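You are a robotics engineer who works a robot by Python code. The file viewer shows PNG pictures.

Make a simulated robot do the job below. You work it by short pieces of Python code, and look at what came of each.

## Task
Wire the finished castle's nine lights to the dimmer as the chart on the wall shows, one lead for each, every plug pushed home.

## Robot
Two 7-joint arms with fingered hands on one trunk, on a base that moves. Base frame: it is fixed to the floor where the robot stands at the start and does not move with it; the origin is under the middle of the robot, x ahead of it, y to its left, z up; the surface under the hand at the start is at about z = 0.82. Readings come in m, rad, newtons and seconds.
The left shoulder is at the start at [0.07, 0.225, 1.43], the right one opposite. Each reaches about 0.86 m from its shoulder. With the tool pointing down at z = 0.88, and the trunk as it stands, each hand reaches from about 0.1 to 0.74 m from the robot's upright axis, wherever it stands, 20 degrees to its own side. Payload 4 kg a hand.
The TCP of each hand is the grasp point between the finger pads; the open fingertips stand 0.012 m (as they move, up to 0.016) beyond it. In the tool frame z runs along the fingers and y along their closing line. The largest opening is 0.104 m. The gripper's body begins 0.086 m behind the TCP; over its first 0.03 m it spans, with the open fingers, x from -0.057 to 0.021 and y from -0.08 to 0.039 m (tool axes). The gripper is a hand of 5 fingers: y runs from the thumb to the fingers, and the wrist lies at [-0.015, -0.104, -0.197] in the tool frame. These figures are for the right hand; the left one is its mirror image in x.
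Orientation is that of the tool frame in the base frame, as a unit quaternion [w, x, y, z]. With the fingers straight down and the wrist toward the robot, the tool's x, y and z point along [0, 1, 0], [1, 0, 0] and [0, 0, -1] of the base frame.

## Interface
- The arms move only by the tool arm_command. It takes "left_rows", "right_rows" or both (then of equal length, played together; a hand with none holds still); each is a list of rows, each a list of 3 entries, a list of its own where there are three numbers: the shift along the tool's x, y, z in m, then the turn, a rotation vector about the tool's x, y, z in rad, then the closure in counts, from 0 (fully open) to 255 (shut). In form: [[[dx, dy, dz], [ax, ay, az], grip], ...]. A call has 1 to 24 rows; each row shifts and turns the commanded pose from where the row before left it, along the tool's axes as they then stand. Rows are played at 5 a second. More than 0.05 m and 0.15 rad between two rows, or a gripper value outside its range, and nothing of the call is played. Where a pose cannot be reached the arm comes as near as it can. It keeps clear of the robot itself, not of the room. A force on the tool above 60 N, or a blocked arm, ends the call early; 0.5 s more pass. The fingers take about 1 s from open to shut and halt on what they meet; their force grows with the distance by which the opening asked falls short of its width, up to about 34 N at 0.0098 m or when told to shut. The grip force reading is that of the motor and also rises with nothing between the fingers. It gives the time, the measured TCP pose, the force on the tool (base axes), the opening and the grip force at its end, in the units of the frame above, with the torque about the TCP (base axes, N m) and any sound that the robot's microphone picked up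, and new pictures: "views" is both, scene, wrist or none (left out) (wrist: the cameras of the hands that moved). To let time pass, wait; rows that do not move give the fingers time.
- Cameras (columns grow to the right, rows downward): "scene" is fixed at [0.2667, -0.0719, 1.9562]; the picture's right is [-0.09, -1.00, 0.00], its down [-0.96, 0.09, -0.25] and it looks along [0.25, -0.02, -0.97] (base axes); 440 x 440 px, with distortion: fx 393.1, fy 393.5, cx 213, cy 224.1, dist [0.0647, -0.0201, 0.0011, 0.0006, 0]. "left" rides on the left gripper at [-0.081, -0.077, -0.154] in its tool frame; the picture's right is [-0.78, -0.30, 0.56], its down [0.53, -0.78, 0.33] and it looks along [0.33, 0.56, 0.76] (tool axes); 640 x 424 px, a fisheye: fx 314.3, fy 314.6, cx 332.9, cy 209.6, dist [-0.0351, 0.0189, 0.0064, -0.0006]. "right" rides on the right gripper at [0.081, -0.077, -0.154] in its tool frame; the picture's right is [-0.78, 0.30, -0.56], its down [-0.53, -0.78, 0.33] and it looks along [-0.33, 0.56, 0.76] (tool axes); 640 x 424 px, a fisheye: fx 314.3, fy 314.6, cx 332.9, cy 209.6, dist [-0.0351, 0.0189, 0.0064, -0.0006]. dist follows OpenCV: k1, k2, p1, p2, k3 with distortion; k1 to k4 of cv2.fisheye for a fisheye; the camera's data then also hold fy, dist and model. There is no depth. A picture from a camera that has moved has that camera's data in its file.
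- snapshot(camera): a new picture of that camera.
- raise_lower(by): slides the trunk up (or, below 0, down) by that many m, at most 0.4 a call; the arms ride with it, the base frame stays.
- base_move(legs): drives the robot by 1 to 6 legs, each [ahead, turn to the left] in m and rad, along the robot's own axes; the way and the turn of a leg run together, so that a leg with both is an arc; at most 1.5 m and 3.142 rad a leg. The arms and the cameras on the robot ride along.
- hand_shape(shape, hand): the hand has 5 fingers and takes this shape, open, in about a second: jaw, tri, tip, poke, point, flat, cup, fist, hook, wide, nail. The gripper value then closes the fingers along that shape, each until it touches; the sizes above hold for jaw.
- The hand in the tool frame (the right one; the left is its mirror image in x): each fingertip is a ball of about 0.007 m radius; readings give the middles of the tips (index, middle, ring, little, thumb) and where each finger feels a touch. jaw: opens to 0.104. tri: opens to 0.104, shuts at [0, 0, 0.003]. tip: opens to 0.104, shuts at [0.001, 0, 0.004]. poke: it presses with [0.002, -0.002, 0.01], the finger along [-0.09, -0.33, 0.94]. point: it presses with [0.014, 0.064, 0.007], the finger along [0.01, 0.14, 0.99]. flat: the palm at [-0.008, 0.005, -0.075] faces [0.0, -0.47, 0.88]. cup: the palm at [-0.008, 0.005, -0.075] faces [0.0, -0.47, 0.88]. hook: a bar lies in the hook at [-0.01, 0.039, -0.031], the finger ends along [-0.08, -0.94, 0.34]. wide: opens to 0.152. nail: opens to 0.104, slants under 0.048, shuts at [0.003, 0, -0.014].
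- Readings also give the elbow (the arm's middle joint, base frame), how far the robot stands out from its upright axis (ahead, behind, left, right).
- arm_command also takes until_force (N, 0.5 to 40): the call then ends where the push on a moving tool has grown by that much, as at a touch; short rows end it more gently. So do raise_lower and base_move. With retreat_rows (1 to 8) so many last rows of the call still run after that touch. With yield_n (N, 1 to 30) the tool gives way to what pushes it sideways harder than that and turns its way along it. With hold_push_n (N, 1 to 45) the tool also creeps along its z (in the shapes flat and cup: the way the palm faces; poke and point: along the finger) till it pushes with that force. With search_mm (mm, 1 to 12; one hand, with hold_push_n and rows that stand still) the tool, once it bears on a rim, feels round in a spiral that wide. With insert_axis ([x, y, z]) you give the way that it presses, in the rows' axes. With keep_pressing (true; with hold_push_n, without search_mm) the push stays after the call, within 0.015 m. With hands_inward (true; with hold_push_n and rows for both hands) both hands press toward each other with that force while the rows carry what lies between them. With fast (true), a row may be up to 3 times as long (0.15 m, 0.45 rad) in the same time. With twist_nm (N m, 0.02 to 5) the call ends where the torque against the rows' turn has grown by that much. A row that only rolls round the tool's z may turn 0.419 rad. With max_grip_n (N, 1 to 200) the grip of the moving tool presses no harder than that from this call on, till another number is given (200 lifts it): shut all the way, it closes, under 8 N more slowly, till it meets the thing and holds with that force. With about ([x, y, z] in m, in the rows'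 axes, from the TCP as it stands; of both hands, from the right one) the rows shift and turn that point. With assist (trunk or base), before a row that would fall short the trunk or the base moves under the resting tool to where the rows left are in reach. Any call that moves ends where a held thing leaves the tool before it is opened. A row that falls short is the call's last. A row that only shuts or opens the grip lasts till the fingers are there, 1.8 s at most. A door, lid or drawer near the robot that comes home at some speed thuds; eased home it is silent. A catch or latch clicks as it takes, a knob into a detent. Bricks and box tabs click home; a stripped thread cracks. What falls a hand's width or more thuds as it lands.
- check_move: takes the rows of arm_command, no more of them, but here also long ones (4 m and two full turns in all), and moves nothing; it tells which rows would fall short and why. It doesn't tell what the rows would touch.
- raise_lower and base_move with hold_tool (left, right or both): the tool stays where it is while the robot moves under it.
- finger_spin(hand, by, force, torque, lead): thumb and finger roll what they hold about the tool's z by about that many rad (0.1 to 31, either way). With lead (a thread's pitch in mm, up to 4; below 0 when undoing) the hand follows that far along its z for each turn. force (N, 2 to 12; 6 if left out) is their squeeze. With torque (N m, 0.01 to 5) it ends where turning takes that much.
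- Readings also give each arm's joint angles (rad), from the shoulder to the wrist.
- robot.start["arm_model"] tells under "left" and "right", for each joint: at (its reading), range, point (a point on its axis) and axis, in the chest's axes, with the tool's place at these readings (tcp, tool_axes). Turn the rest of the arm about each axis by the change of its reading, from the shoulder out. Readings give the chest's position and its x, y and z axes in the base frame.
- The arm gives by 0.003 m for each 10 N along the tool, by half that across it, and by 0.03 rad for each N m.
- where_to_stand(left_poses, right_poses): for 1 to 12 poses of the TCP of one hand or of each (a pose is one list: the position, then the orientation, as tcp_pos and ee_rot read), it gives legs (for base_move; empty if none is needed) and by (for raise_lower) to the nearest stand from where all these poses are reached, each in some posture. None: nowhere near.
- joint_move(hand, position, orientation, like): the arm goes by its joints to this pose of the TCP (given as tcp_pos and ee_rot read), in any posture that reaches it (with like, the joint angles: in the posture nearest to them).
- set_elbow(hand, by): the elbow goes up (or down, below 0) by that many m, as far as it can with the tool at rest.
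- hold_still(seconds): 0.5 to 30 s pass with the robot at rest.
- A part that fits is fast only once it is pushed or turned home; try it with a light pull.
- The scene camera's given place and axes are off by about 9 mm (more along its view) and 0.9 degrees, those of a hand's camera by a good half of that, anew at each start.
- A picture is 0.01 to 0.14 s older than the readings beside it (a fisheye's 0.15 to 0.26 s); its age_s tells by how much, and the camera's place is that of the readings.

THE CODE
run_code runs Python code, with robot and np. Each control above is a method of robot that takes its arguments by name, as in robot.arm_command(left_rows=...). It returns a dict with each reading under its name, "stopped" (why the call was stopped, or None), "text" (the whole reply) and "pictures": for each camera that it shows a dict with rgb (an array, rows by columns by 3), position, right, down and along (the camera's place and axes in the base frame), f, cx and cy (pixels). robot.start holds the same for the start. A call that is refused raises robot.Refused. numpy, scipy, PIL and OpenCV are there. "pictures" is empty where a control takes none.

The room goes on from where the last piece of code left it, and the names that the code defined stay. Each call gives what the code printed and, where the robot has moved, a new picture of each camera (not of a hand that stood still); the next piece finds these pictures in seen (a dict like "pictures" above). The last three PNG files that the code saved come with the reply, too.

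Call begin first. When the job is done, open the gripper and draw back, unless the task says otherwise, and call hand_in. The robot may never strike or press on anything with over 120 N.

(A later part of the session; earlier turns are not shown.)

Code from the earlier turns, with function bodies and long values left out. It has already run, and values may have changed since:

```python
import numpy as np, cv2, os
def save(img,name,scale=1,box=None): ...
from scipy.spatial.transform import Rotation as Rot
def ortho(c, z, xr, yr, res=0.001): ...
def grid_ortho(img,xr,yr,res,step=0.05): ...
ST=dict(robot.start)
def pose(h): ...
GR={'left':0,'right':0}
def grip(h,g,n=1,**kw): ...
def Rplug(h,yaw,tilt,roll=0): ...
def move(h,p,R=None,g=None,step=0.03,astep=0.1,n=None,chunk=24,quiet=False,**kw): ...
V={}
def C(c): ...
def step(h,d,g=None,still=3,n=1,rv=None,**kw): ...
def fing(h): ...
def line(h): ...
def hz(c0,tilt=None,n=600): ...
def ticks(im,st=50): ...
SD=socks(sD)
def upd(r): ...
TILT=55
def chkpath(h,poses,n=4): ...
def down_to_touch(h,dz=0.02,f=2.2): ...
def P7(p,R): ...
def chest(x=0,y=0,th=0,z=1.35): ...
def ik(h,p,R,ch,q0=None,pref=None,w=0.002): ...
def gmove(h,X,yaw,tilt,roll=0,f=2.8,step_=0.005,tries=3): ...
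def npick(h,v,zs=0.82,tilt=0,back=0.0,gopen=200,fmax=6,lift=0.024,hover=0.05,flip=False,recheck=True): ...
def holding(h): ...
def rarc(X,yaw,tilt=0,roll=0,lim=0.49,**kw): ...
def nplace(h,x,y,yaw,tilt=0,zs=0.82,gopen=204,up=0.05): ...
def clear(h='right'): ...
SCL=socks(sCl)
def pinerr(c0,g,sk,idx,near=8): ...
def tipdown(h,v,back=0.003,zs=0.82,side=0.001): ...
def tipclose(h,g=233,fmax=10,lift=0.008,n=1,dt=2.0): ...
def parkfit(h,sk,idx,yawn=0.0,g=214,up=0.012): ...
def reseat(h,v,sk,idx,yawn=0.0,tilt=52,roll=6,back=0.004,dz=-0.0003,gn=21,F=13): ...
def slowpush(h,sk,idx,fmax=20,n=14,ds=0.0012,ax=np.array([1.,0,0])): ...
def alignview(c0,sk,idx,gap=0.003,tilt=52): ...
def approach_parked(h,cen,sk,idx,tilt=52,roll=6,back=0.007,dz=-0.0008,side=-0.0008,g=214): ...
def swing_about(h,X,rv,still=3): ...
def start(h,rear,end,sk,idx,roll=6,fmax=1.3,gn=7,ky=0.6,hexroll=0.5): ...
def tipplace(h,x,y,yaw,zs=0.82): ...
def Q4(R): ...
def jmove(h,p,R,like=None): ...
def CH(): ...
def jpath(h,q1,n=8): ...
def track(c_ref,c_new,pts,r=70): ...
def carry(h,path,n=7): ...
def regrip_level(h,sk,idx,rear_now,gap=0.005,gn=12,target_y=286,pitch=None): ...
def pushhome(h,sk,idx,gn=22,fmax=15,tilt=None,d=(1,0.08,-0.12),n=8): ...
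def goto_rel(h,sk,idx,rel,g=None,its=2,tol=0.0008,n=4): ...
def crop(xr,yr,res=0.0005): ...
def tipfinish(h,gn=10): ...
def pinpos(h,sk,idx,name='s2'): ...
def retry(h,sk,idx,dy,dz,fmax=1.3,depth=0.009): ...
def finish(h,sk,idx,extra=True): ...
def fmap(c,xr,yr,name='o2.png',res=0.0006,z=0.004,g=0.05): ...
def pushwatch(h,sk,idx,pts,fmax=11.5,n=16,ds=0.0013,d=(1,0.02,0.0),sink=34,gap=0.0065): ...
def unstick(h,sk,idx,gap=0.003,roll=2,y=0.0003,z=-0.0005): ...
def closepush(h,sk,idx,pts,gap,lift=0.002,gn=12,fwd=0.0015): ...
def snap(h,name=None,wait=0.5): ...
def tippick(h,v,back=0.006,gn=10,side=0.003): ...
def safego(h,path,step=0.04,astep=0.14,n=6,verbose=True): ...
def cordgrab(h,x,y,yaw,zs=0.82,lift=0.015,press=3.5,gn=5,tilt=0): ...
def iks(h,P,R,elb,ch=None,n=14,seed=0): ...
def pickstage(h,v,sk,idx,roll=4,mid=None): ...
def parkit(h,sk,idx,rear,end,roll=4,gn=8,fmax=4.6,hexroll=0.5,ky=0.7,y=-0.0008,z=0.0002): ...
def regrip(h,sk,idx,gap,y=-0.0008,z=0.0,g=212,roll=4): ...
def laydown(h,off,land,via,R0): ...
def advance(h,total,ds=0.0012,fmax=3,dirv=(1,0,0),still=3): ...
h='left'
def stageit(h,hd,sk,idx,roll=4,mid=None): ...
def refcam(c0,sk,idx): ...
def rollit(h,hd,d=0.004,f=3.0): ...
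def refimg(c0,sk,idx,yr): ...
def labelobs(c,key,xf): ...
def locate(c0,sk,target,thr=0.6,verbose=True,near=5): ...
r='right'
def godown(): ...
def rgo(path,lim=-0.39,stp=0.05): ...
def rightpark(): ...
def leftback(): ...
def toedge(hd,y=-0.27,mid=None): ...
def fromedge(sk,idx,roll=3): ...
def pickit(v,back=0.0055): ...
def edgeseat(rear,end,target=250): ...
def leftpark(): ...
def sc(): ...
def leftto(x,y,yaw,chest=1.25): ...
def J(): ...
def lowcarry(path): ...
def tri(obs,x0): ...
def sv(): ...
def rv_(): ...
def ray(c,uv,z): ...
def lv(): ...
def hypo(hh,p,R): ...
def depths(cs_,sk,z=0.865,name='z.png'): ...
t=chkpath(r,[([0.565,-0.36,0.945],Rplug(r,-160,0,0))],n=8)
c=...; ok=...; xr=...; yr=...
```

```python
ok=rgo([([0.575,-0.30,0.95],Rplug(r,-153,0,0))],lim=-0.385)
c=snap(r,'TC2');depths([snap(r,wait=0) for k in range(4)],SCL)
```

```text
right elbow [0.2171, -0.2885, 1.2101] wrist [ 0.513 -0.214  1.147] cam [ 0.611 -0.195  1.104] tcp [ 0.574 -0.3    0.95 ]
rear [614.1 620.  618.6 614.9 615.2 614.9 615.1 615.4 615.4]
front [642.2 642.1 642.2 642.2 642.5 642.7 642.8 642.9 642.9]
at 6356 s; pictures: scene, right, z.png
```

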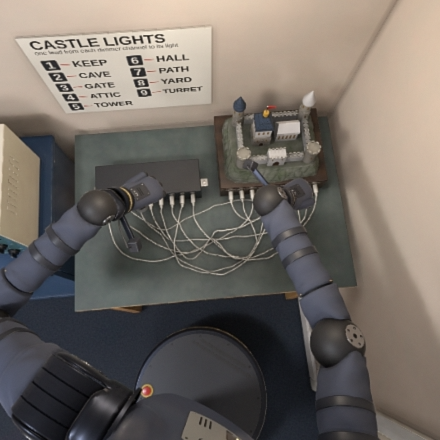

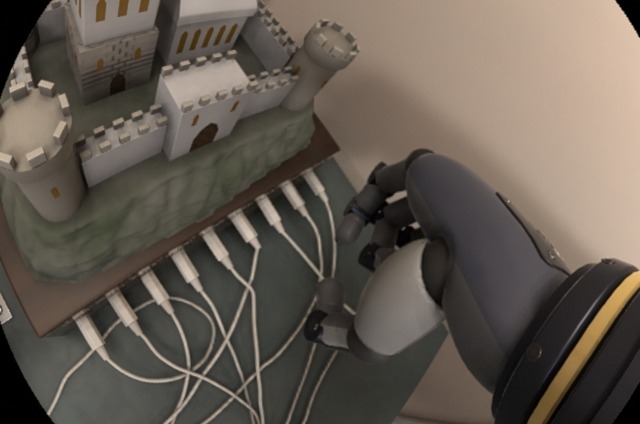

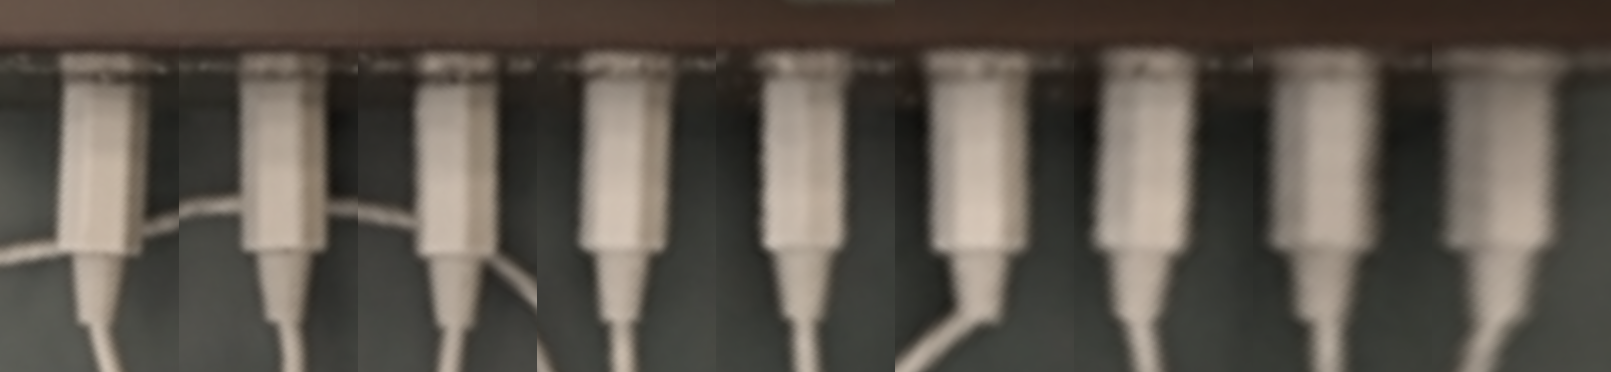

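```python
ok=rgo([([0.50,-0.32,0.96],Rplug(r,-140,0,0))],lim=-0.385);V['M1']=snap(r)
ok=ok and rgo([([0.38,-0.32,0.96],Rplug(r,-115,0,0)),([0.24,-0.31,0.95],Rplug(r,-105,0,0)),([0.20,-0.32,0.85],Rplug(r,-105,0,0))],lim=-0.385)
ok=ok and safego(h,[([0.55,-0.10,1.02],Rplug(h,15,35,0)),([0.56,-0.2,1.03],Rplug(h,0,TILT,3))])
if ok:
    upd(robot.raise_lower(by=1.25-ST['chest position'][2]));clear(h);J()
    sk,idx=SCL,2;GR[h]=212
    print(safego(h,[(sk[idx]+[-0.026,0,0.032],Rplug(h,0,TILT,3))]))
    c=goto_rel(h,sk,idx,[-0.0216,-0.0008,0.022]);save(alignview(c,sk,idx,0,TILT),'z.png');line(h)
```

```text
lowered [0.1432, -0.3908, 1.1657]
   right elbow [0.1432, -0.3908, 1.1657] wrist [ 0.424 -0.251  1.157] cam [ 0.514 -0.21   1.114] tcp [ 0.501 -0.32   0.96 ]
  lowered [0.0918, -0.3917, 1.1233]
  lowered [0.0374, -0.3695, 1.0759]
  lowered [-0.0097, -0.3054, 1.0366]
   right elbow [-0.0097, -0.3054, 1.0366] wrist [ 0.279 -0.29   1.155] cam [ 0.344 -0.214  1.113] tcp [ 0.38  -0.32   0.958]
   right elbow [-0.1556, -0.349, 1.0556] wrist [ 0.137 -0.297  1.148] cam [ 0.188 -0.212  1.105] tcp [ 0.241 -0.309  0.951]
   right elbow [-0.2128, -0.3399, 1.075] wrist [ 0.096 -0.309  1.047] cam [ 0.147 -0.223  1.005] tcp [ 0.2  -0.32  0.85]
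   left elbow [0.352, 0.2595, 1.0916] wrist [ 0.426 -0.024  1.192] cam [ 0.38  -0.064  1.102] tcp [ 0.549 -0.099  1.021]
   left elbow [0.3694, 0.1945, 1.0806] wrist [ 0.407 -0.103  1.159] cam [ 0.388 -0.125  1.054] tcp [ 0.56  -0.2    1.029]
   left elbow [0.3691, 0.1962, 0.9801] wrist [ 0.407 -0.103  1.059] cam [ 0.388 -0.125  0.955] tcp [ 0.561 -0.201  0.93 ]
   [0.361, 0.497, -0.721, 1.988, -0.099, -1.096, -0.396] [0.369 0.196 0.98 ]
   left elbow [0.3759, 0.1755, 0.9849] wrist [ 0.46  -0.122  1.024] cam [ 0.441 -0.143  0.919] tcp [ 0.614 -0.218  0.893]
True
  p [ 0.6192 -0.218   0.8846] F [0.12, 0.59, 0.28] T [0.01, 0.01, -0.03] w 0.0169 gf 0.1 
  ideal rear,end [[299.0, 615.0], [374.0, 650.0]] TCP-socket [-21.9  -0.4  22.8]
  p [ 0.6192 -0.218   0.8846] F [0.12, 0.59, 0.28] T [0.01, 0.01, -0.03] w 0.0169 gf 0.1
at 6378 s; pictures: scene, right, left, z.png
```

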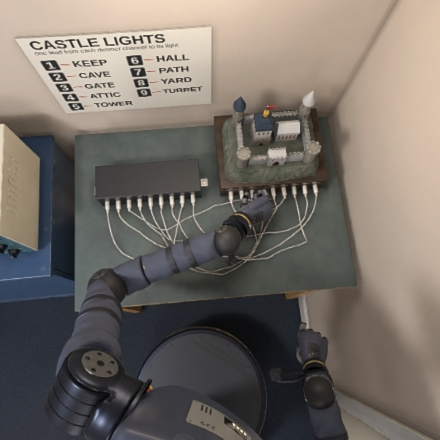

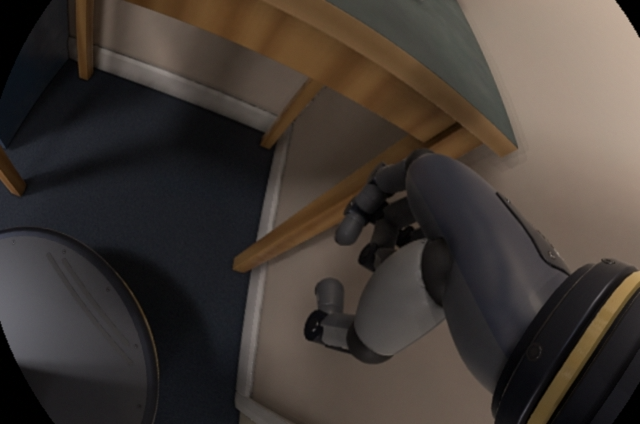

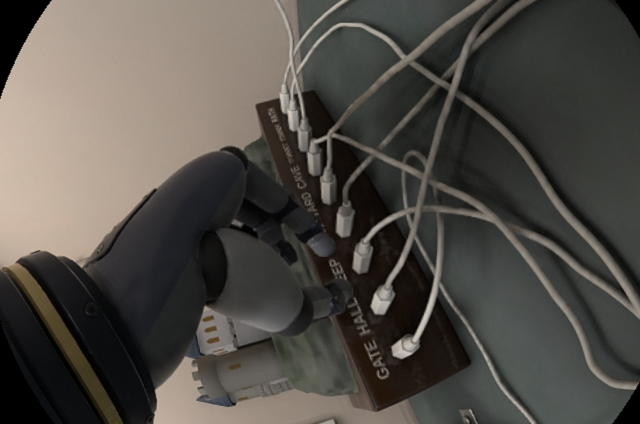

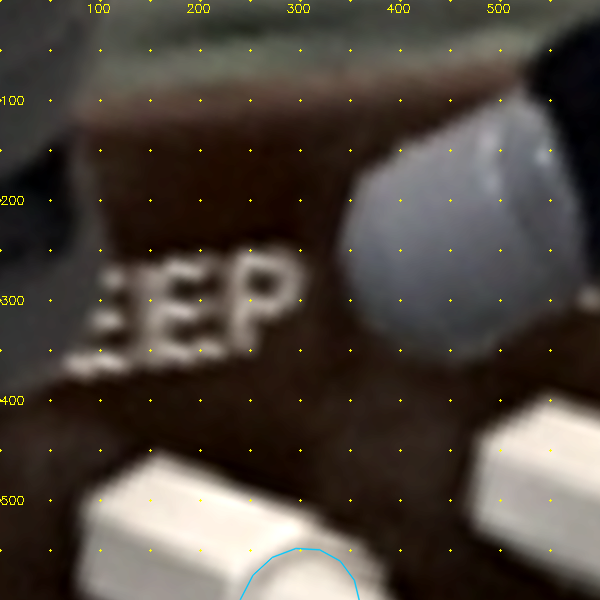

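```python
def repress(sk,idx,fmax=10.0):
    for k in range(4):
        step(h,[0,0,-0.0052],n=2,still=2)
        if np.linalg.norm(ST[h+'_mean force'])>2.0: line(h);print('blocked');return False
    c=goto_rel(h,sk,idx,[-0.0206,-0.0006,0.001]);ims=[alignview(c,sk,idx,0,TILT)]
    grip(h,226,2,max_grip_n=11);grip(h,241,2);grip(h,255,2);line(h);fing(h)
    if not holding(h): save(np.hstack(ims+[ticks(hz(snap(h,wait=0))[0])]),'n.png');return False
    for i in range(9):
        step(h,[0.0011,0,0],still=2);line(h)
        if ST['stopped'] or ST[h+'_mean force'][0]<-fmax or abs(ST[h+'_mean force'][2])>3: break
    ims.append(alignview(snap(h,wait=0),sk,idx,0,TILT));save(np.hstack(ims),'n.png')
    for i in range(3):
        f=-ST[h+'_mean force'][0]
        if f<2.5: break
        step(h,[-min(0.003,(f-1.5)*0.00045),0,0],n=2,still=2);line(h)
    step(h,[0,0,0],g=212,still=3);line(h)
    move(h,pose(h)[0]+[-0.003,0,0.03],step=0.008,until_force=4,quiet=True);return True
print(repress(sk,idx))
```

```text
p [ 0.6193 -0.2182  0.8621] F [-0.31, -1.28, 1.03] T [0.02, -0.01, -0.03] w 0.0174 gf 0.0 
  p [ 0.6197 -0.2184  0.8617] F [-0.91, -0.57, 1.68] T [0.02, 0.02, -0.03] w 0.0146 gf 0.0 
  ideal rear,end [[287.0, 264.0], [364.0, 283.0]] TCP-socket [-20.3  -0.8   0.8]
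  p [ 0.6197 -0.2182  0.86  ] F [-0.15, 0.11, -0.07] T [0.03, -0.03, -0.01] w 0.0124 gf 10.8 
  w 0.0124 gf 10.8 idx [-0.0013, 0.0109, 0.003] th [-0.0004, -0.0109, 0.0018] touch [[-0.0003, 0.0073, 0.0024], None, None, None, [-0.0002, -0.0049, 0.0027]] F [-0.15, 0.11, -0.07]
  p [ 0.6198 -0.2187  0.8619] F [-1.46, 0.12, 0.14] T [0.02, 0.01, -0.02] w 0.0124 gf 10.9 
  p [ 0.6202 -0.219   0.8621] F [-3.78, 0.27, 0.05] T [0.0, -0.02, 0.04] w 0.0126 gf 10.9 
  p [ 0.6202 -0.2188  0.8622] F [-4.38, 0.19, 0.43] T [-0.01, 0.02, 0.05] w 0.0126 gf 11.2 
  p [ 0.6209 -0.2184  0.8629] F [-5.39, -0.12, 0.15] T [-0.01, 0.01, -0.01] w 0.0126 gf 11.6 
  p [ 0.6226 -0.2195  0.8628] F [-7.09, 0.53, 0.4] T [0.01, 0.02, 0.0] w 0.0127 gf 11.0 
  p [ 0.6229 -0.2192  0.8621] F [-8.24, 0.42, 0.31] T [-0.01, 0.02, -0.02] w 0.0127 gf 11.3 
  p [ 0.6231 -0.2191  0.8617] F [-8.54, 0.42, -0.42] T [-0.05, 0.03, 0.01] w 0.0125 gf 10.6 
  p [ 0.6233 -0.2191  0.8617] F [-10.04, 0.52, -0.04] T [-0.01, 0.03, -0.02] w 0.0132 gf 11.1 
  ideal rear,end [[304.0, 273.0], [385.0, 293.0]] TCP-socket [-16.4  -1.5   0.8]
  p [ 0.623  -0.2202  0.8623] F [-6.56, 0.21, 0.24] T [-0.01, 0.04, -0.01] w 0.0132 gf 10.9 
  p [ 0.6217 -0.2189  0.8614] F [-3.55, -0.44, 0.84] T [-0.01, -0.01, 0.0] w 0.0132 gf 11.2 
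  p [ 0.6217 -0.219   0.8614] F [-3.02, 0.27, 0.23] T [-0.01, 0.0, 0.0] w 0.0131 gf 11.0 
  p [ 0.6206 -0.2192  0.8619] F [-1.57, 0.12, 0.32] T [0.01, 0.0, -0.03] w 0.0167 gf 0.0 
True
at 6398 s; pictures: scene, left, n.png
```

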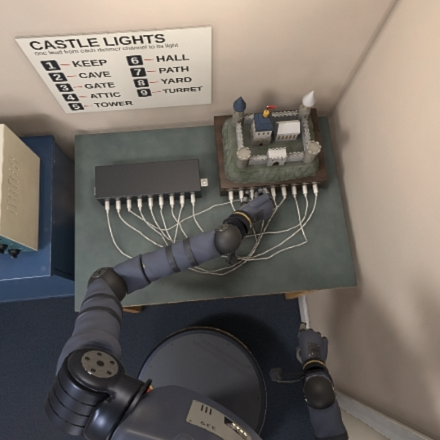

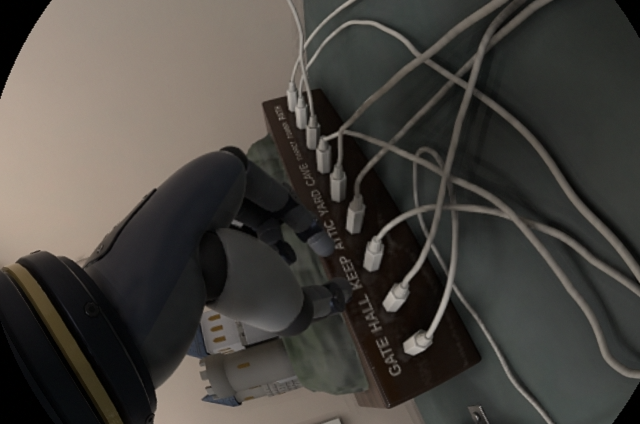

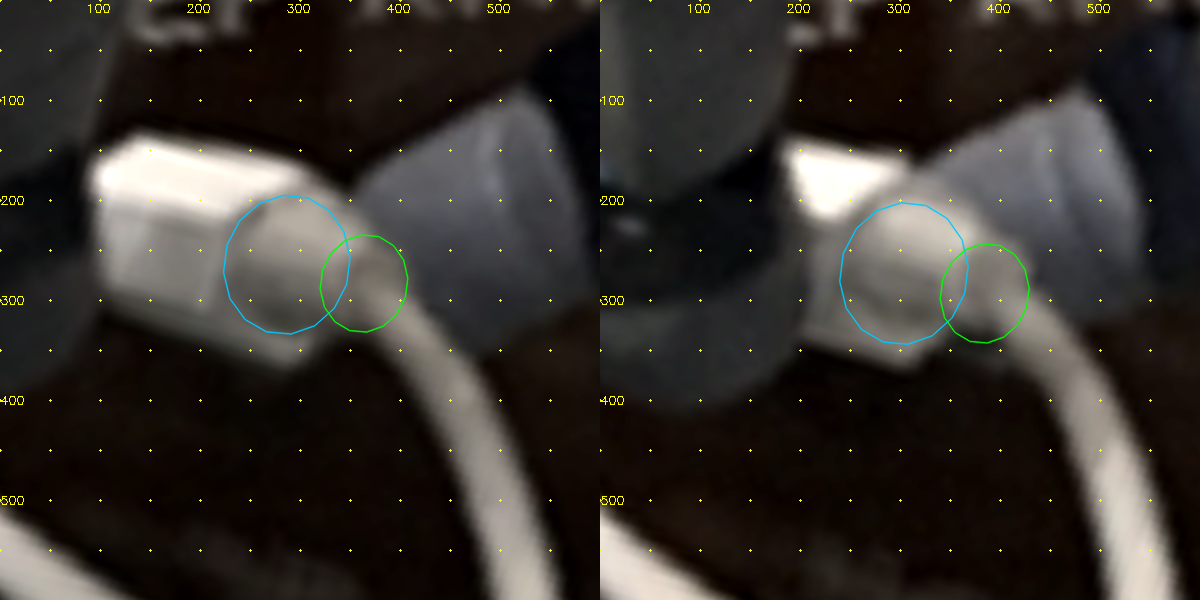

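```python
def over(sk,idx):
    if not safego(h,[(sk[idx]+[-0.026,0,0.034],Rplug(h,0,TILT,3))]): return False
    goto_rel(h,sk,idx,[-0.0216,-0.0004,0.022]);return True
if over(SCL,0): print(repress(SCL,0))
move(h,pose(h)[0]+[-0.03,0.02,0.02],step=0.015,quiet=True)
print(safego(h,[(SD[7]+[-0.05,-0.02,0.05],Rplug(h,0,TILT,3))]))
if over(SD,7): print(repress(SD,7))
```

```text
left elbow [0.3758, 0.2418, 0.999] wrist [ 0.463 -0.057  1.025] cam [ 0.443 -0.078  0.921] tcp [ 0.615 -0.155  0.894]
  p [ 0.6201 -0.158   0.8828] F [0.22, -0.09, -0.05] T [0.01, 0.0, -0.01] w 0.0188 gf 0.1 
  p [ 0.619  -0.1566  0.8842] F [0.17, 0.18, -0.11] T [0.0, 0.01, -0.03] w 0.0188 gf 0.1 
  p [ 0.6185 -0.1571  0.8621] F [-0.67, 0.67, 0.7] T [-0.03, 0.04, -0.02] w 0.0168 gf 0.0 
  p [ 0.6199 -0.1558  0.8625] F [-0.8, 0.78, 0.51] T [-0.02, 0.01, 0.01] w 0.0205 gf 0.1 
  ideal rear,end [[290.0, 267.0], [368.0, 287.0]] TCP-socket [-20.1  -0.6   0.9]
  p [ 0.6201 -0.156   0.8624] F [0.52, -0.09, 0.12] T [0.0, -0.03, -0.05] w 0.0123 gf 10.9 
  w 0.0123 gf 10.9 idx [-0.0012, 0.0108, 0.0027] th [0.0003, -0.0116, 0.0023] touch [[-0.0006, 0.0077, 0.003], None, None, None, [-0.0003, -0.0055, 0.0023]] F [0.52, -0.09, 0.12]
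  p [ 0.6204 -0.1562  0.8623] F [-1.53, 0.45, -0.06] T [-0.01, 0.01, 0.03] w 0.0124 gf 10.5 
  p [ 0.6211 -0.1567  0.8627] F [-2.04, 0.7, 0.06] T [-0.01, -0.01, -0.01] w 0.0124 gf 10.9 
  p [ 0.6213 -0.1565  0.8629] F [-3.79, 0.04, 0.16] T [0.01, 0.03, -0.02] w 0.0127 gf 10.6 
  p [ 0.6219 -0.1574  0.8636] F [-5.0, -0.07, -0.24] T [-0.01, 0.01, 0.0] w 0.0129 gf 11.1 
  p [ 0.6223 -0.1576  0.8639] F [-6.53, -0.03, 0.08] T [-0.03, 0.01, -0.02] w 0.013 gf 10.9 
  p [ 0.6222 -0.1584  0.8632] F [-7.7, 0.91, 0.6] T [-0.01, -0.02, 0.02] w 0.013 gf 10.8 
  p [ 0.6225 -0.1583  0.8635] F [-8.29, 0.38, 0.71] T [-0.03, 0.02, 0.0] w 0.013 gf 10.7 
  p [ 0.6237 -0.1575  0.8639] F [-9.84, 1.31, 1.11] T [0.02, 0.05, 0.02] w 0.0134 gf 10.9 
  p [ 0.624  -0.1575  0.8639] F [-11.45, 1.35, 1.37] T [0.01, -0.01, -0.01] w 0.0134 gf 11.2 
  ideal rear,end [[299.0, 280.0], [379.0, 302.0]] TCP-socket [-16.9  -1.6   1.3]
  p [ 0.6235 -0.1573  0.864 ] F [-7.56, -0.32, 0.65] T [0.0, 0.02, 0.05] w 0.0134 gf 11.1 
  p [ 0.6214 -0.1574  0.8626] F [-4.38, 0.23, 0.67] T [0.0, 0.05, -0.01] w 0.0134 gf 10.3 
  p [ 0.6211 -0.1572  0.8625] F [-2.9, -0.61, 0.73] T [0.02, 0.0, -0.01] w 0.0134 gf 11.4 
  p [ 0.6232 -0.1563  0.862 ] F [-1.84, -0.24, 0.95] T [0.0, 0.0, -0.02] w 0.0188 gf 0.1 
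True
   left elbow [0.3495, 0.3603, 1.0643] wrist [0.437 0.064 1.041] cam [0.418 0.042 0.937] tcp [ 0.59  -0.035  0.911]
True
   left elbow [0.352, 0.3717, 1.0765] wrist [0.46  0.084 1.027] cam [0.441 0.063 0.922] tcp [ 0.613 -0.013  0.897]
  p [ 0.618  -0.0134  0.8822] F [0.16, -0.02, 0.08] T [0.03, 0.02, 0.0] w 0.0175 gf 0.0 
  p [ 0.6185 -0.0129  0.8607] F [-0.58, -1.22, 1.75] T [0.01, 0.01, 0.01] w 0.016 gf 0.2 
  ideal rear,end [[291.0, 264.0], [368.0, 282.0]] TCP-socket [-20.8  -0.3   0.9]
  p [ 0.6185 -0.0138  0.86  ] F [-0.32, -0.33, 0.02] T [0.0, 0.02, 0.0] w 0.0121 gf 11.6 
  w 0.0121 gf 11.6 idx [-0.0016, 0.0104, 0.0025] th [-0.0004, -0.0114, 0.002] touch [[-0.0003, 0.0069, 0.0028], None, None, None, [-0.0003, -0.0053, 0.0027]] F [-0.32, -0.33, 0.02]
  p [ 0.6188 -0.014   0.86  ] F [-1.69, 0.02, -0.28] T [0.02, 0.02, 0.01] w 0.0121 gf 11.7 
  p [ 0.6186 -0.0136  0.8625] F [-3.87, 0.25, 0.7] T [0.02, 0.02, 0.0] w 0.0122 gf 10.7 
  p [ 0.619  -0.014   0.8626] F [-5.46, -0.1, -0.35] T [0.01, -0.01, 0.0] w 0.0122 gf 10.9 
  p [ 0.6191 -0.0138  0.8628] F [-5.85, 0.31, -0.18] T [0.04, 0.02, -0.02] w 0.0122 gf 11.2 
  p [ 0.6199 -0.0133  0.8617] F [-6.8, 0.13, 0.18] T [0.0, 0.0, -0.02] w 0.0122 gf 11.1 
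  p [ 0.6215 -0.0126  0.8623] F [-8.1, -0.58, 0.05] T [0.01, 0.04, 0.01] w 0.0131 gf 10.9 
  p [ 0.6216 -0.0127  0.8623] F [-9.39, -0.11, 0.0] T [0.03, 0.03, 0.02] w 0.0131 gf 10.8 
  p [ 0.622  -0.013   0.8623] F [-9.65, -0.05, -0.1] T [-0.01, 0.0, -0.02] w 0.0131 gf 11.1 
  p [ 0.6224 -0.0132  0.8615] F [-11.55, -0.54, 0.04] T [0.01, 0.02, -0.01] w 0.0132 gf 10.7 
  ideal rear,end [[305.0, 272.0], [385.0, 292.0]] TCP-socket [-17.3  -1.1   0.9]
  p [ 0.6216 -0.0147  0.8624] F [-6.98, -0.6, -0.08] T [0.0, 0.05, 0.01] w 0.012 gf 11.3 
  p [ 0.6212 -0.0145  0.8623] F [-4.58, -0.95, 0.01] T [-0.05, 0.02, 0.01] w 0.0116 gf 10.8 
  p [ 0.6206 -0.0136  0.8621] F [-2.32, -0.48, -0.34] T [-0.03, 0.02, 0.01] w 0.0123 gf 11.0 
  p [ 0.6214 -0.0144  0.8611] F [-1.09, -0.13, -0.07] T [-0.01, 0.03, -0.06] w 0.0191 gf 0.1 
True
at 6446 s; pictures: scene, left, n.png
```

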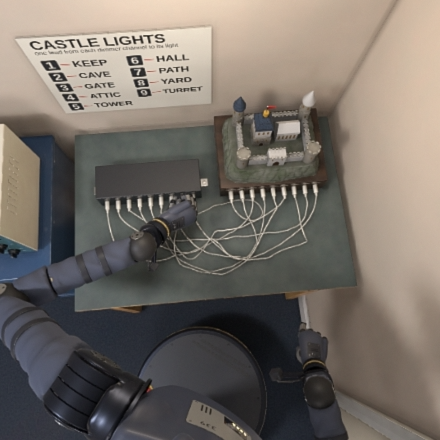

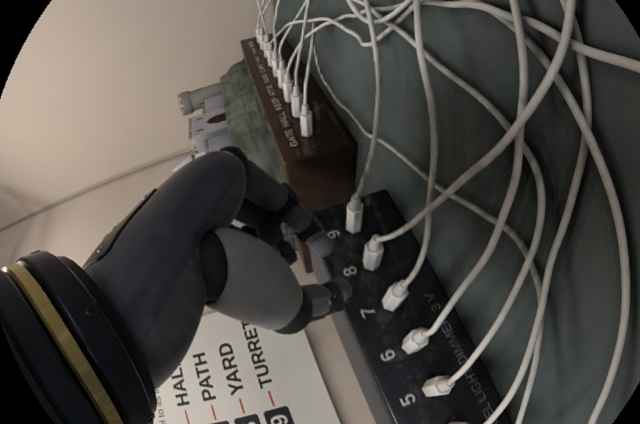

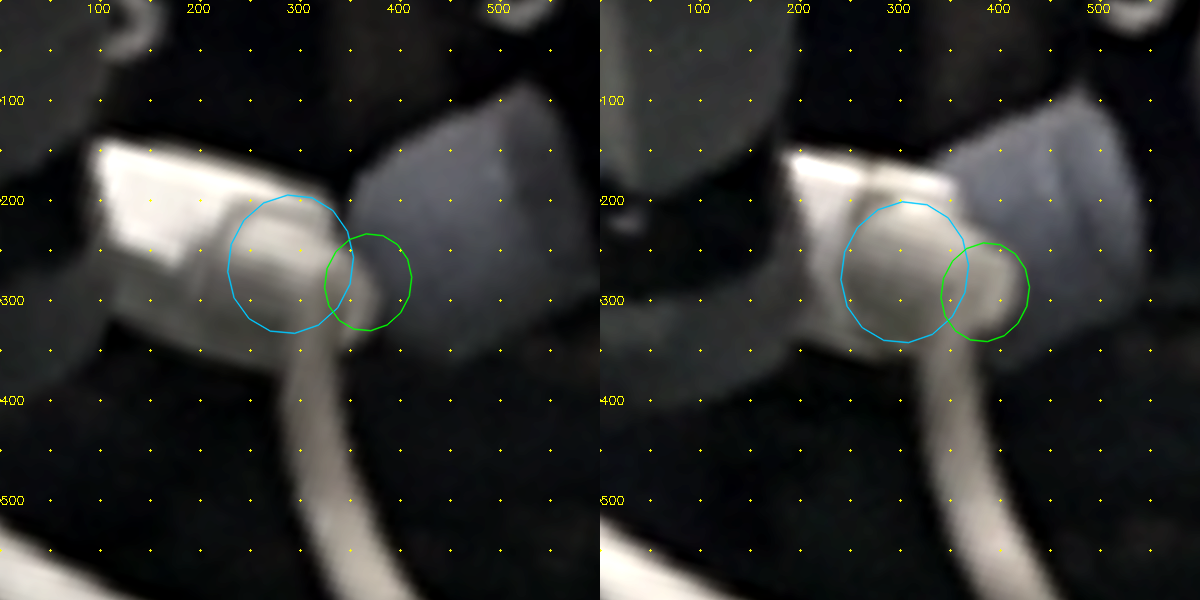

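```python
ok=safego(h,[([0.58,-0.04,0.935],Rplug(h,5,50,0))])
upd(robot.raise_lower(by=0.10));clear(h)
ok=ok and safego(h,[([0.59,0.0,1.0],Rplug(h,22,20,0)),([0.67,0.08,0.965],Rplug(h,25,5,0)),([0.725,0.115,0.945],Rplug(h,25,0,0))])
c=snap(h,'TD');depths([snap(h,wait=0) for k in range(4)],SD)
```

```text
left elbow [0.3552, 0.3551, 1.0615] wrist [0.43  0.052 1.075] cam [0.403 0.022 0.974] tcp [ 0.58  -0.039  0.936]
   left elbow [0.3595, 0.3552, 1.1586] wrist [0.43  0.051 1.173] cam [0.404 0.021 1.071] tcp [ 0.58  -0.04   1.034]
   left elbow [0.3758, 0.3612, 1.1875] wrist [0.502 0.078 1.192] cam [0.441 0.025 1.118] tcp [0.589 0.002 1.001]
   left elbow [0.3902, 0.3706, 1.2143] wrist [0.624 0.174 1.162] cam [0.552 0.11  1.111] tcp [0.67  0.078 0.965]
   left elbow [0.4075, 0.3291, 1.1907] wrist [0.693 0.215 1.144] cam [0.617 0.15  1.101] tcp [0.724 0.115 0.946]
rear [615.9 615.2 615.9 616.  616.2 616.6 616.5 617.  616.8]
front [642.7 639.  642.9 642.9 642.9 642.9 642.9 642.9 640. ]
at 6453 s; pictures: scene, right, left, z.png
```

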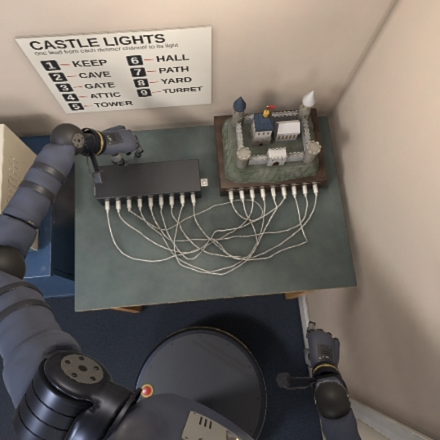

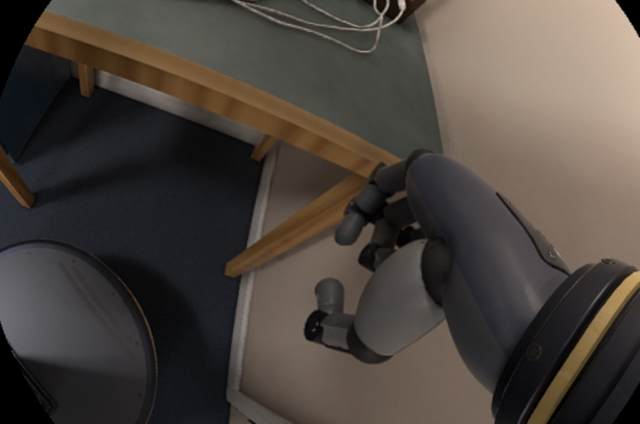

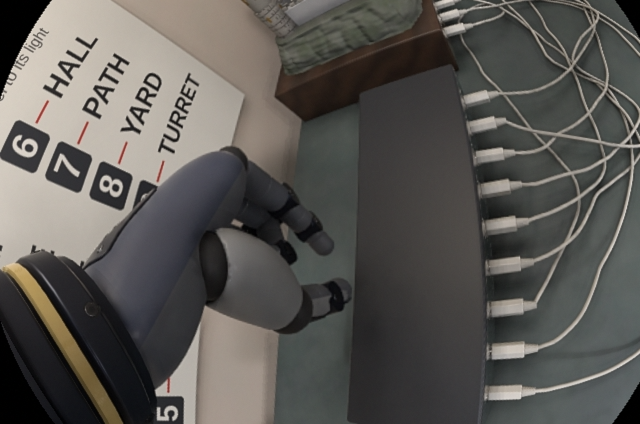

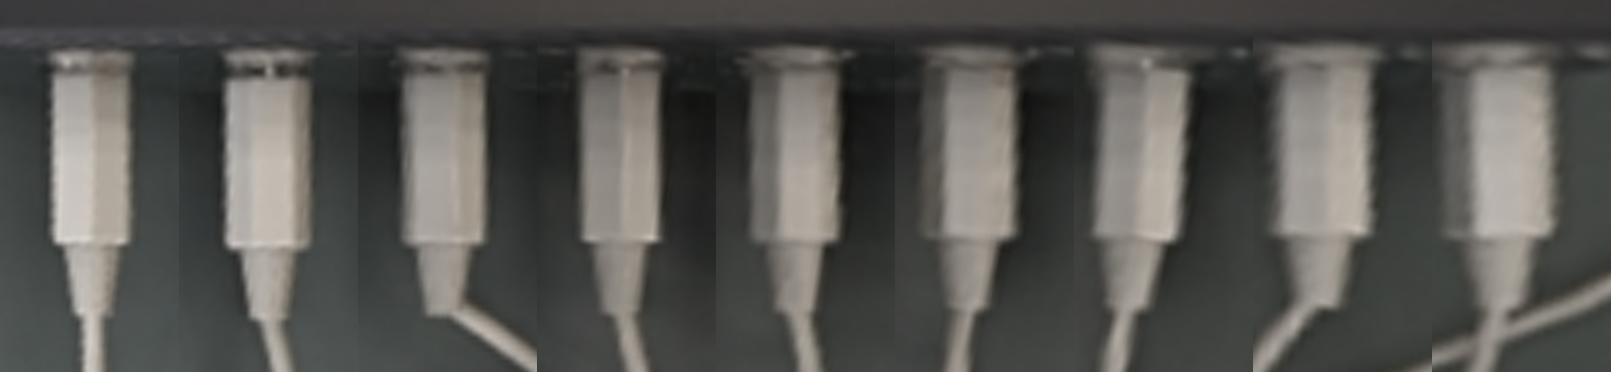

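```python
ch0=CH();print(ch0)
cs=snap('scene',wait=0)
for tl in (55,40,25):
  for dz in (0,-0.10):
    ch=(np.array(ch0[0])+[0,0,dz],)+tuple(ch0[1:])
    o=iks(h,[0.62,0.173,0.862],Rplug(h,0,tl,3),np.array([0.25,0.22,1.0]),ch=ch,n=8)
    print(tl,dz,[(x[1].round(2).tolist(),x[2].round(3).tolist()) for x in o[:2]])
```

```text
(array([-0.0014, -0.0001,  1.3503]), array([[ 0.8179,  0.5753, -0.0001],
       [-0.5753,  0.8179,  0.0001],
       [ 0.0001,  0.    ,  1.    ]]))
55 0 [([-0.18, 0.05, 0.85, 1.61, 1.16, -1.02, -2.49], [0.167, 0.197, 1.025]), ([-0.2, 0.08, 0.82, 1.61, -1.96, 0.99, 0.67], [0.165, 0.207, 1.026])]
55 -0.1 [([-0.22, 0.11, 0.85, 1.91, 1.07, -1.15, -2.16], [0.168, 0.219, 0.929]), ([1.59, 1.69, -2.53, 1.91, -1.29, -0.42, 1.42], [0.351, 0.429, 1.233])]
40 0 [([-0.11, 0.13, 0.83, 1.62, 0.95, -1.22, -2.14], [0.201, 0.205, 1.026]), ([-0.17, 0.19, 0.76, 1.62, -2.14, 1.15, 1.05], [0.197, 0.228, 1.031])]
40 -0.1 [([-0.13, 0.21, 0.83, 1.89, 0.94, -1.4, -1.87], [0.212, 0.229, 0.932]), ([1.82, 1.78, -2.53, 1.89, 1.03, -0.05, -0.76], [0.33, 0.439, 1.22])]
25 0 [([-0.02, 0.24, 0.79, 1.54, 0.84, -1.43, -1.9], [0.245, 0.213, 1.033]), ([-0.03, 0.25, 0.77, 1.54, -2.28, 1.41, 1.26], [0.244, 0.22, 1.034])]
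25 -0.1 [([-0.02, 0.33, 0.79, 1.78, 0.9, -1.62, -1.66], [0.261, 0.237, 0.942]), ([1.94, 1.74, -2.53, 1.78, -1.25, 0.37, 1.72], [0.346, 0.431, 1.219])]
at 6453 s; pictures: none, as the robot has not moved
```

```python
def lgo(path,ylim=0.27):
    for p,R in path:
        p0,R0=pose(h);rv=Rot.from_matrix(R0.T@R).as_rotvec();n=max(1,int(np.ceil(max(np.linalg.norm(np.array(p)-p0)/0.035,np.linalg.norm(rv)/0.16))))
        for i in range(1,n+1):
            for k in range(3):
                if ST['left_elbow'][1]>ylim: upd(robot.set_elbow(hand=h,by=-0.04))
            if ST['left_elbow'][1]>0.37: clear(h);print('elbow wide');return False
            move(h,p0+(np.array(p)-p0)*i/n,R0@Rot.from_rotvec(rv*i/n).as_matrix(),step=0.018,astep=0.09,quiet=True)
            if ST['stopped'] or ST['short']: clear(h);J();print('short');return False
        clear(h);J()
    return True
ok=lgo([([0.66,0.12,0.96],Rplug(h,20,15,0)),([0.61,0.15,0.95],Rplug(h,10,38,0)),([0.60,0.172,0.92],Rplug(h,0,TILT,3))]);print(ok)
```

```text
left elbow [0.2966, 0.2051, 1.0444] wrist [0.589 0.205 1.155] cam [0.522 0.152 1.088] tcp [0.66  0.12  0.961]
   [0.127, 0.321, 0.632, 1.702, 0.71, -1.511, -1.201] [0.297 0.205 1.044]
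   left elbow [0.1871, 0.2443, 1.0357] wrist [0.486 0.233 1.116] cam [0.442 0.198 1.023] tcp [0.61  0.149 0.95 ]
   [-0.23, 0.211, 0.696, 1.955, 0.869, -1.183, -1.592] [0.187 0.244 1.036]
   left elbow [0.1452, 0.2041, 1.0257] wrist [0.448 0.269 1.052] cam [0.427 0.248 0.948] tcp [0.6   0.173 0.921]
   [-0.243, 0.03, 0.864, 1.855, 1.091, -1.108, -2.295] [0.145 0.204 1.026]
True
at 6464 s; pictures: scene, left
```

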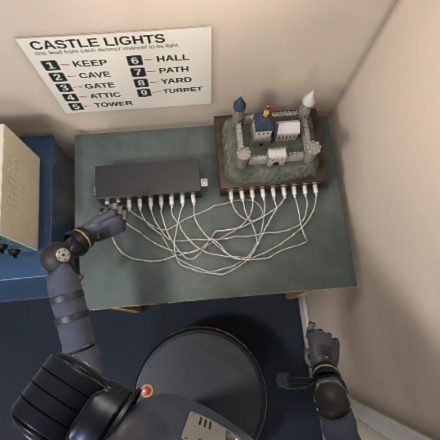

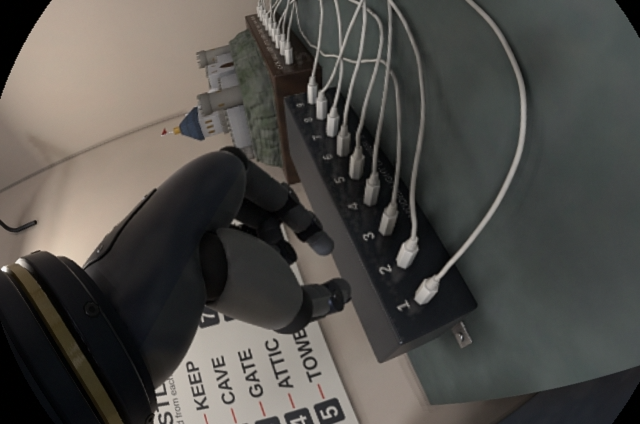

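```python
if over(SD,1): print(repress(SD,1))
clear(h);J()
```

```text
left elbow [0.1522, 0.2267, 1.0304] wrist [0.461 0.269 1.026] cam [0.441 0.248 0.921] tcp [0.614 0.172 0.896]
  p [0.6172 0.1715 0.8839] F [0.16, -0.28, -0.1] T [-0.02, -0.02, -0.02] w 0.017 gf 0.0 
  p [0.6189 0.1722 0.8835] F [0.26, -0.24, -0.03] T [0.0, 0.0, -0.02] w 0.017 gf 0.2 
  ideal rear,end [[286.0, 280.0], [362.0, 299.0]] TCP-socket [-20.6  -0.7   1.8]
  p [0.6192 0.1718 0.8635] F [-0.85, -1.53, 0.65] T [-0.04, 0.0, -0.03] w 0.0085 gf 4.7 
  w 0.0085 gf 4.7 idx [-0.0014, 0.0102, 0.0044] th [-0.0003, -0.0124, 0.0037] touch [[-0.0009, 0.0057, 0.0059], None, None, None, [-0.0011, -0.0052, 0.0029]] F [-0.85, -1.53, 0.65]
  p [0.6197 0.1719 0.8636] F [-1.71, -1.82, 0.25] T [-0.03, 0.01, -0.01] w 0.0091 gf 10.5 
  p [0.6194 0.1732 0.8638] F [-1.73, -1.69, -0.09] T [-0.04, 0.02, -0.03] w 0.0105 gf 10.4 
  p [0.6195 0.1732 0.8634] F [-3.75, -1.65, 0.69] T [0.01, 0.04, 0.02] w 0.0097 gf 10.8 
  p [0.6198 0.1732 0.8635] F [-5.85, -1.51, 0.06] T [0.01, 0.02, 0.0] w 0.0097 gf 11.1 
  p [0.6205 0.1722 0.8629] F [-7.3, -1.56, 0.07] T [0.06, 0.03, -0.02] w 0.0097 gf 10.6 
  p [0.6215 0.1719 0.8636] F [-8.58, -1.81, 0.51] T [0.0, -0.01, -0.01] w 0.0097 gf 11.0 
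  p [0.6217 0.1717 0.8637] F [-9.06, -1.17, 0.99] T [-0.01, 0.02, -0.05] w 0.0097 gf 11.0 
  p [0.6227 0.1731 0.8632] F [-10.8, -1.96, 0.98] T [-0.01, 0.02, -0.04] w 0.0097 gf 11.2 
  ideal rear,end [[303.0, 282.0], [381.0, 302.0]] TCP-socket [-18.4  -0.7   1.6]
  p [0.6222 0.1729 0.8635] F [-6.36, -2.07, 0.27] T [-0.02, 0.01, -0.03] w 0.0097 gf 10.4 
  p [0.621  0.1723 0.8645] F [-3.28, -2.33, 0.03] T [-0.03, -0.04, -0.03] w 0.0106 gf 11.0 
  p [0.6214 0.1722 0.8648] F [-2.82, -3.0, 0.02] T [-0.04, 0.01, 0.01] w 0.011 gf 11.0 
  p [0.6225 0.1734 0.864 ] F [-1.08, -0.92, -0.2] T [-0.04, 0.01, 0.02] w 0.0194 gf 0.1 
True
   left elbow [0.1564, 0.276, 1.048] wrist [0.466 0.269 1.024] cam [0.446 0.248 0.92 ] tcp [0.619 0.173 0.894]
   [-0.368, 0.237, 0.644, 1.719, 1.257, -0.812, -2.264] [0.156 0.276 1.048]
at 6485 s; pictures: scene, left, n.png
```

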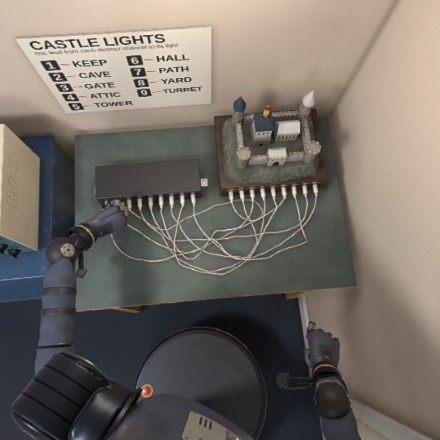

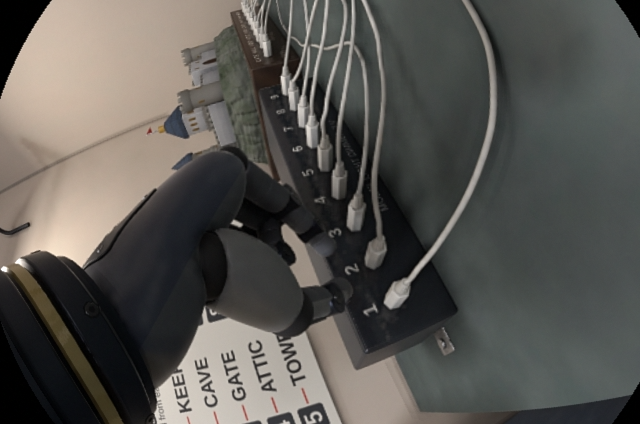

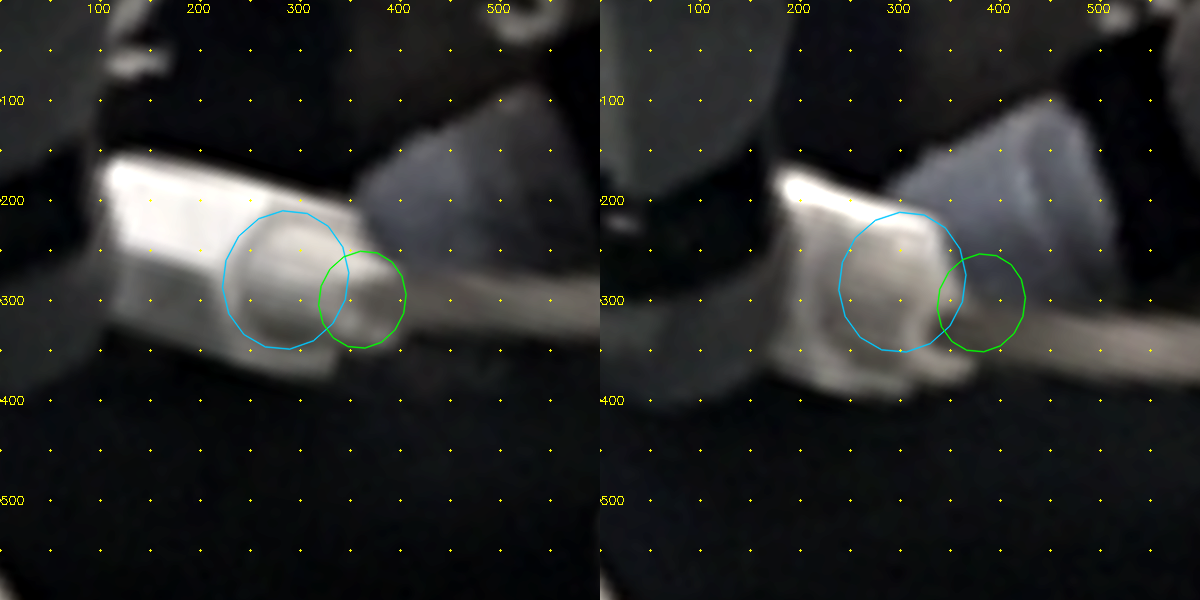

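```python
ok=lgo([([0.60,0.165,0.935],Rplug(h,3,50,0)),([0.66,0.13,0.965],Rplug(h,20,15,0)),([0.725,0.115,0.945],Rplug(h,25,0,0))],ylim=0.30);print(ok)
c=snap(h,'TD');depths([snap(h,wait=0) for k in range(4)],SD)
```

```text
left elbow [0.1436, 0.2818, 1.0512] wrist [0.454 0.261 1.075] cam [0.427 0.233 0.973] tcp [0.6   0.164 0.936]
   [-0.412, 0.237, 0.668, 1.915, 1.133, -0.901, -1.946] [0.144 0.282 1.051]
   left elbow [0.2946, 0.256, 1.0585] wrist [0.589 0.216 1.159] cam [0.522 0.163 1.092] tcp [0.659 0.13  0.965]
   [0.028, 0.461, 0.548, 1.707, 0.85, -1.412, -1.091] [0.295 0.256 1.058]
   left elbow [0.3873, 0.2242, 1.1028] wrist [0.696 0.214 1.143] cam [0.621 0.149 1.1  ] tcp [0.726 0.114 0.945]
   [0.379, 0.56, 0.419, 1.18, 0.874, -1.454, -1.058] [0.387 0.224 1.103]
True
rear [615.1 615.4 615.2 615.4 615.5 615.8 615.8 616.3 616. ]
front [642.  642.  642.2 642.5 642.5 642.7 642.9 642.8 642.8]
at 6494 s; pictures: scene, left, z.png
```

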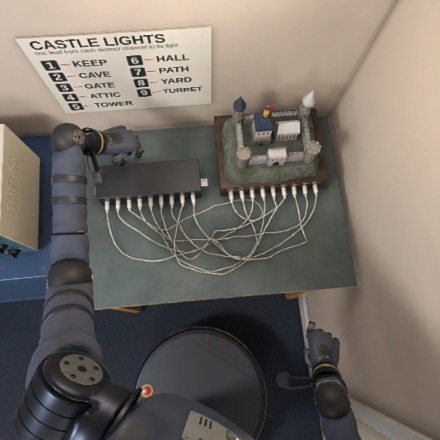

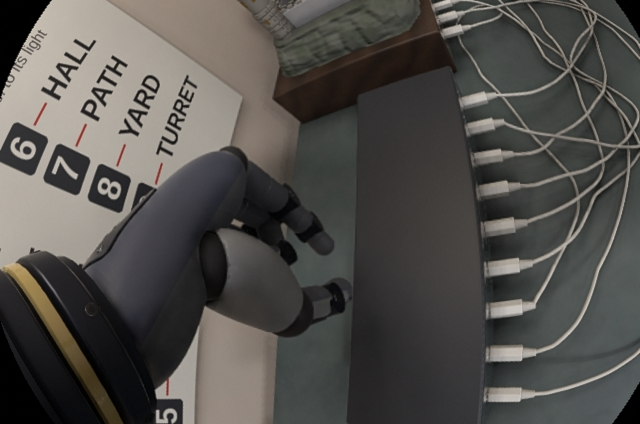

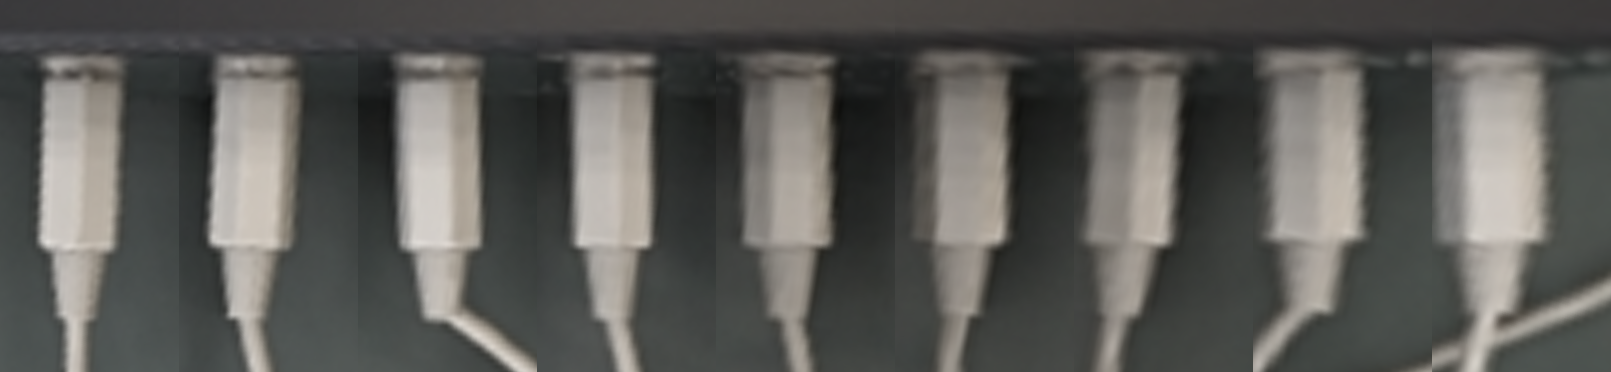

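```python
ok=lgo([([0.66,0.09,0.98],Rplug(h,25,0,0)),([0.56,-0.02,0.97],Rplug(h,25,0,0))],ylim=0.30);V['T1']=snap(h)
ok=ok and lgo([([0.55,-0.14,0.97],Rplug(h,25,0,0))],ylim=0.30);V['T2']=snap(h)
ok=ok and lgo([([0.55,-0.26,0.97],Rplug(h,25,0,0))],ylim=0.30);V['T3']=snap(h)
def tv(k,xr,yr,z=0.832): 
    im=ortho(C(V[k]),z,xr,yr,0.00028);return np.clip(255*(im/255.)**0.8,0,255).astype(np.uint8)
save(grid_ortho(tv('T1',(0.37,0.65),(-0.16,0.23)),(0.37,0.65),(-0.16,0.23),0.00028,0.05),'a.png')
save(grid_ortho(tv('T2',(0.37,0.65),(-0.28,0.10)),(0.37,0.65),(-0.28,0.10),0.00028,0.05),'b.png')
save(grid_ortho(tv('T3',(0.37,0.65),(-0.43,-0.05)),(0.37,0.65),(-0.43,-0.05),0.00028,0.05),'c.png')
```

```text
left elbow [0.3397, 0.232, 1.07] wrist [0.628 0.189 1.179] cam [0.552 0.124 1.135] tcp [0.659 0.09  0.982]
   [0.206, 0.476, 0.475, 1.588, 0.855, -1.58, -0.859] [0.34  0.232 1.07 ]
   left elbow [0.2692, 0.1923, 1.0371] wrist [0.529 0.081 1.167] cam [0.454 0.015 1.125] tcp [ 0.56  -0.02   0.971]
   [0.072, 0.25, 0.291, 1.946, 0.653, -1.557, -0.607] [0.269 0.192 1.037]
   left elbow [0.3061, 0.1454, 1.0433] wrist [ 0.521 -0.04   1.167] cam [ 0.445 -0.105  1.124] tcp [ 0.551 -0.14   0.97 ]
   [0.243, 0.222, -0.058, 1.824, 0.497, -1.447, -0.36] [0.306 0.145 1.043]
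   left elbow [0.3678, 0.0927, 1.0746] wrist [ 0.518 -0.161  1.166] cam [ 0.443 -0.227  1.123] tcp [ 0.549 -0.262  0.969]
   [0.513, 0.215, -0.433, 1.545, 0.457, -1.278, -0.075] [0.368 0.093 1.075]
at 6509 s; pictures: scene, left, a.png, b.png, c.png
```

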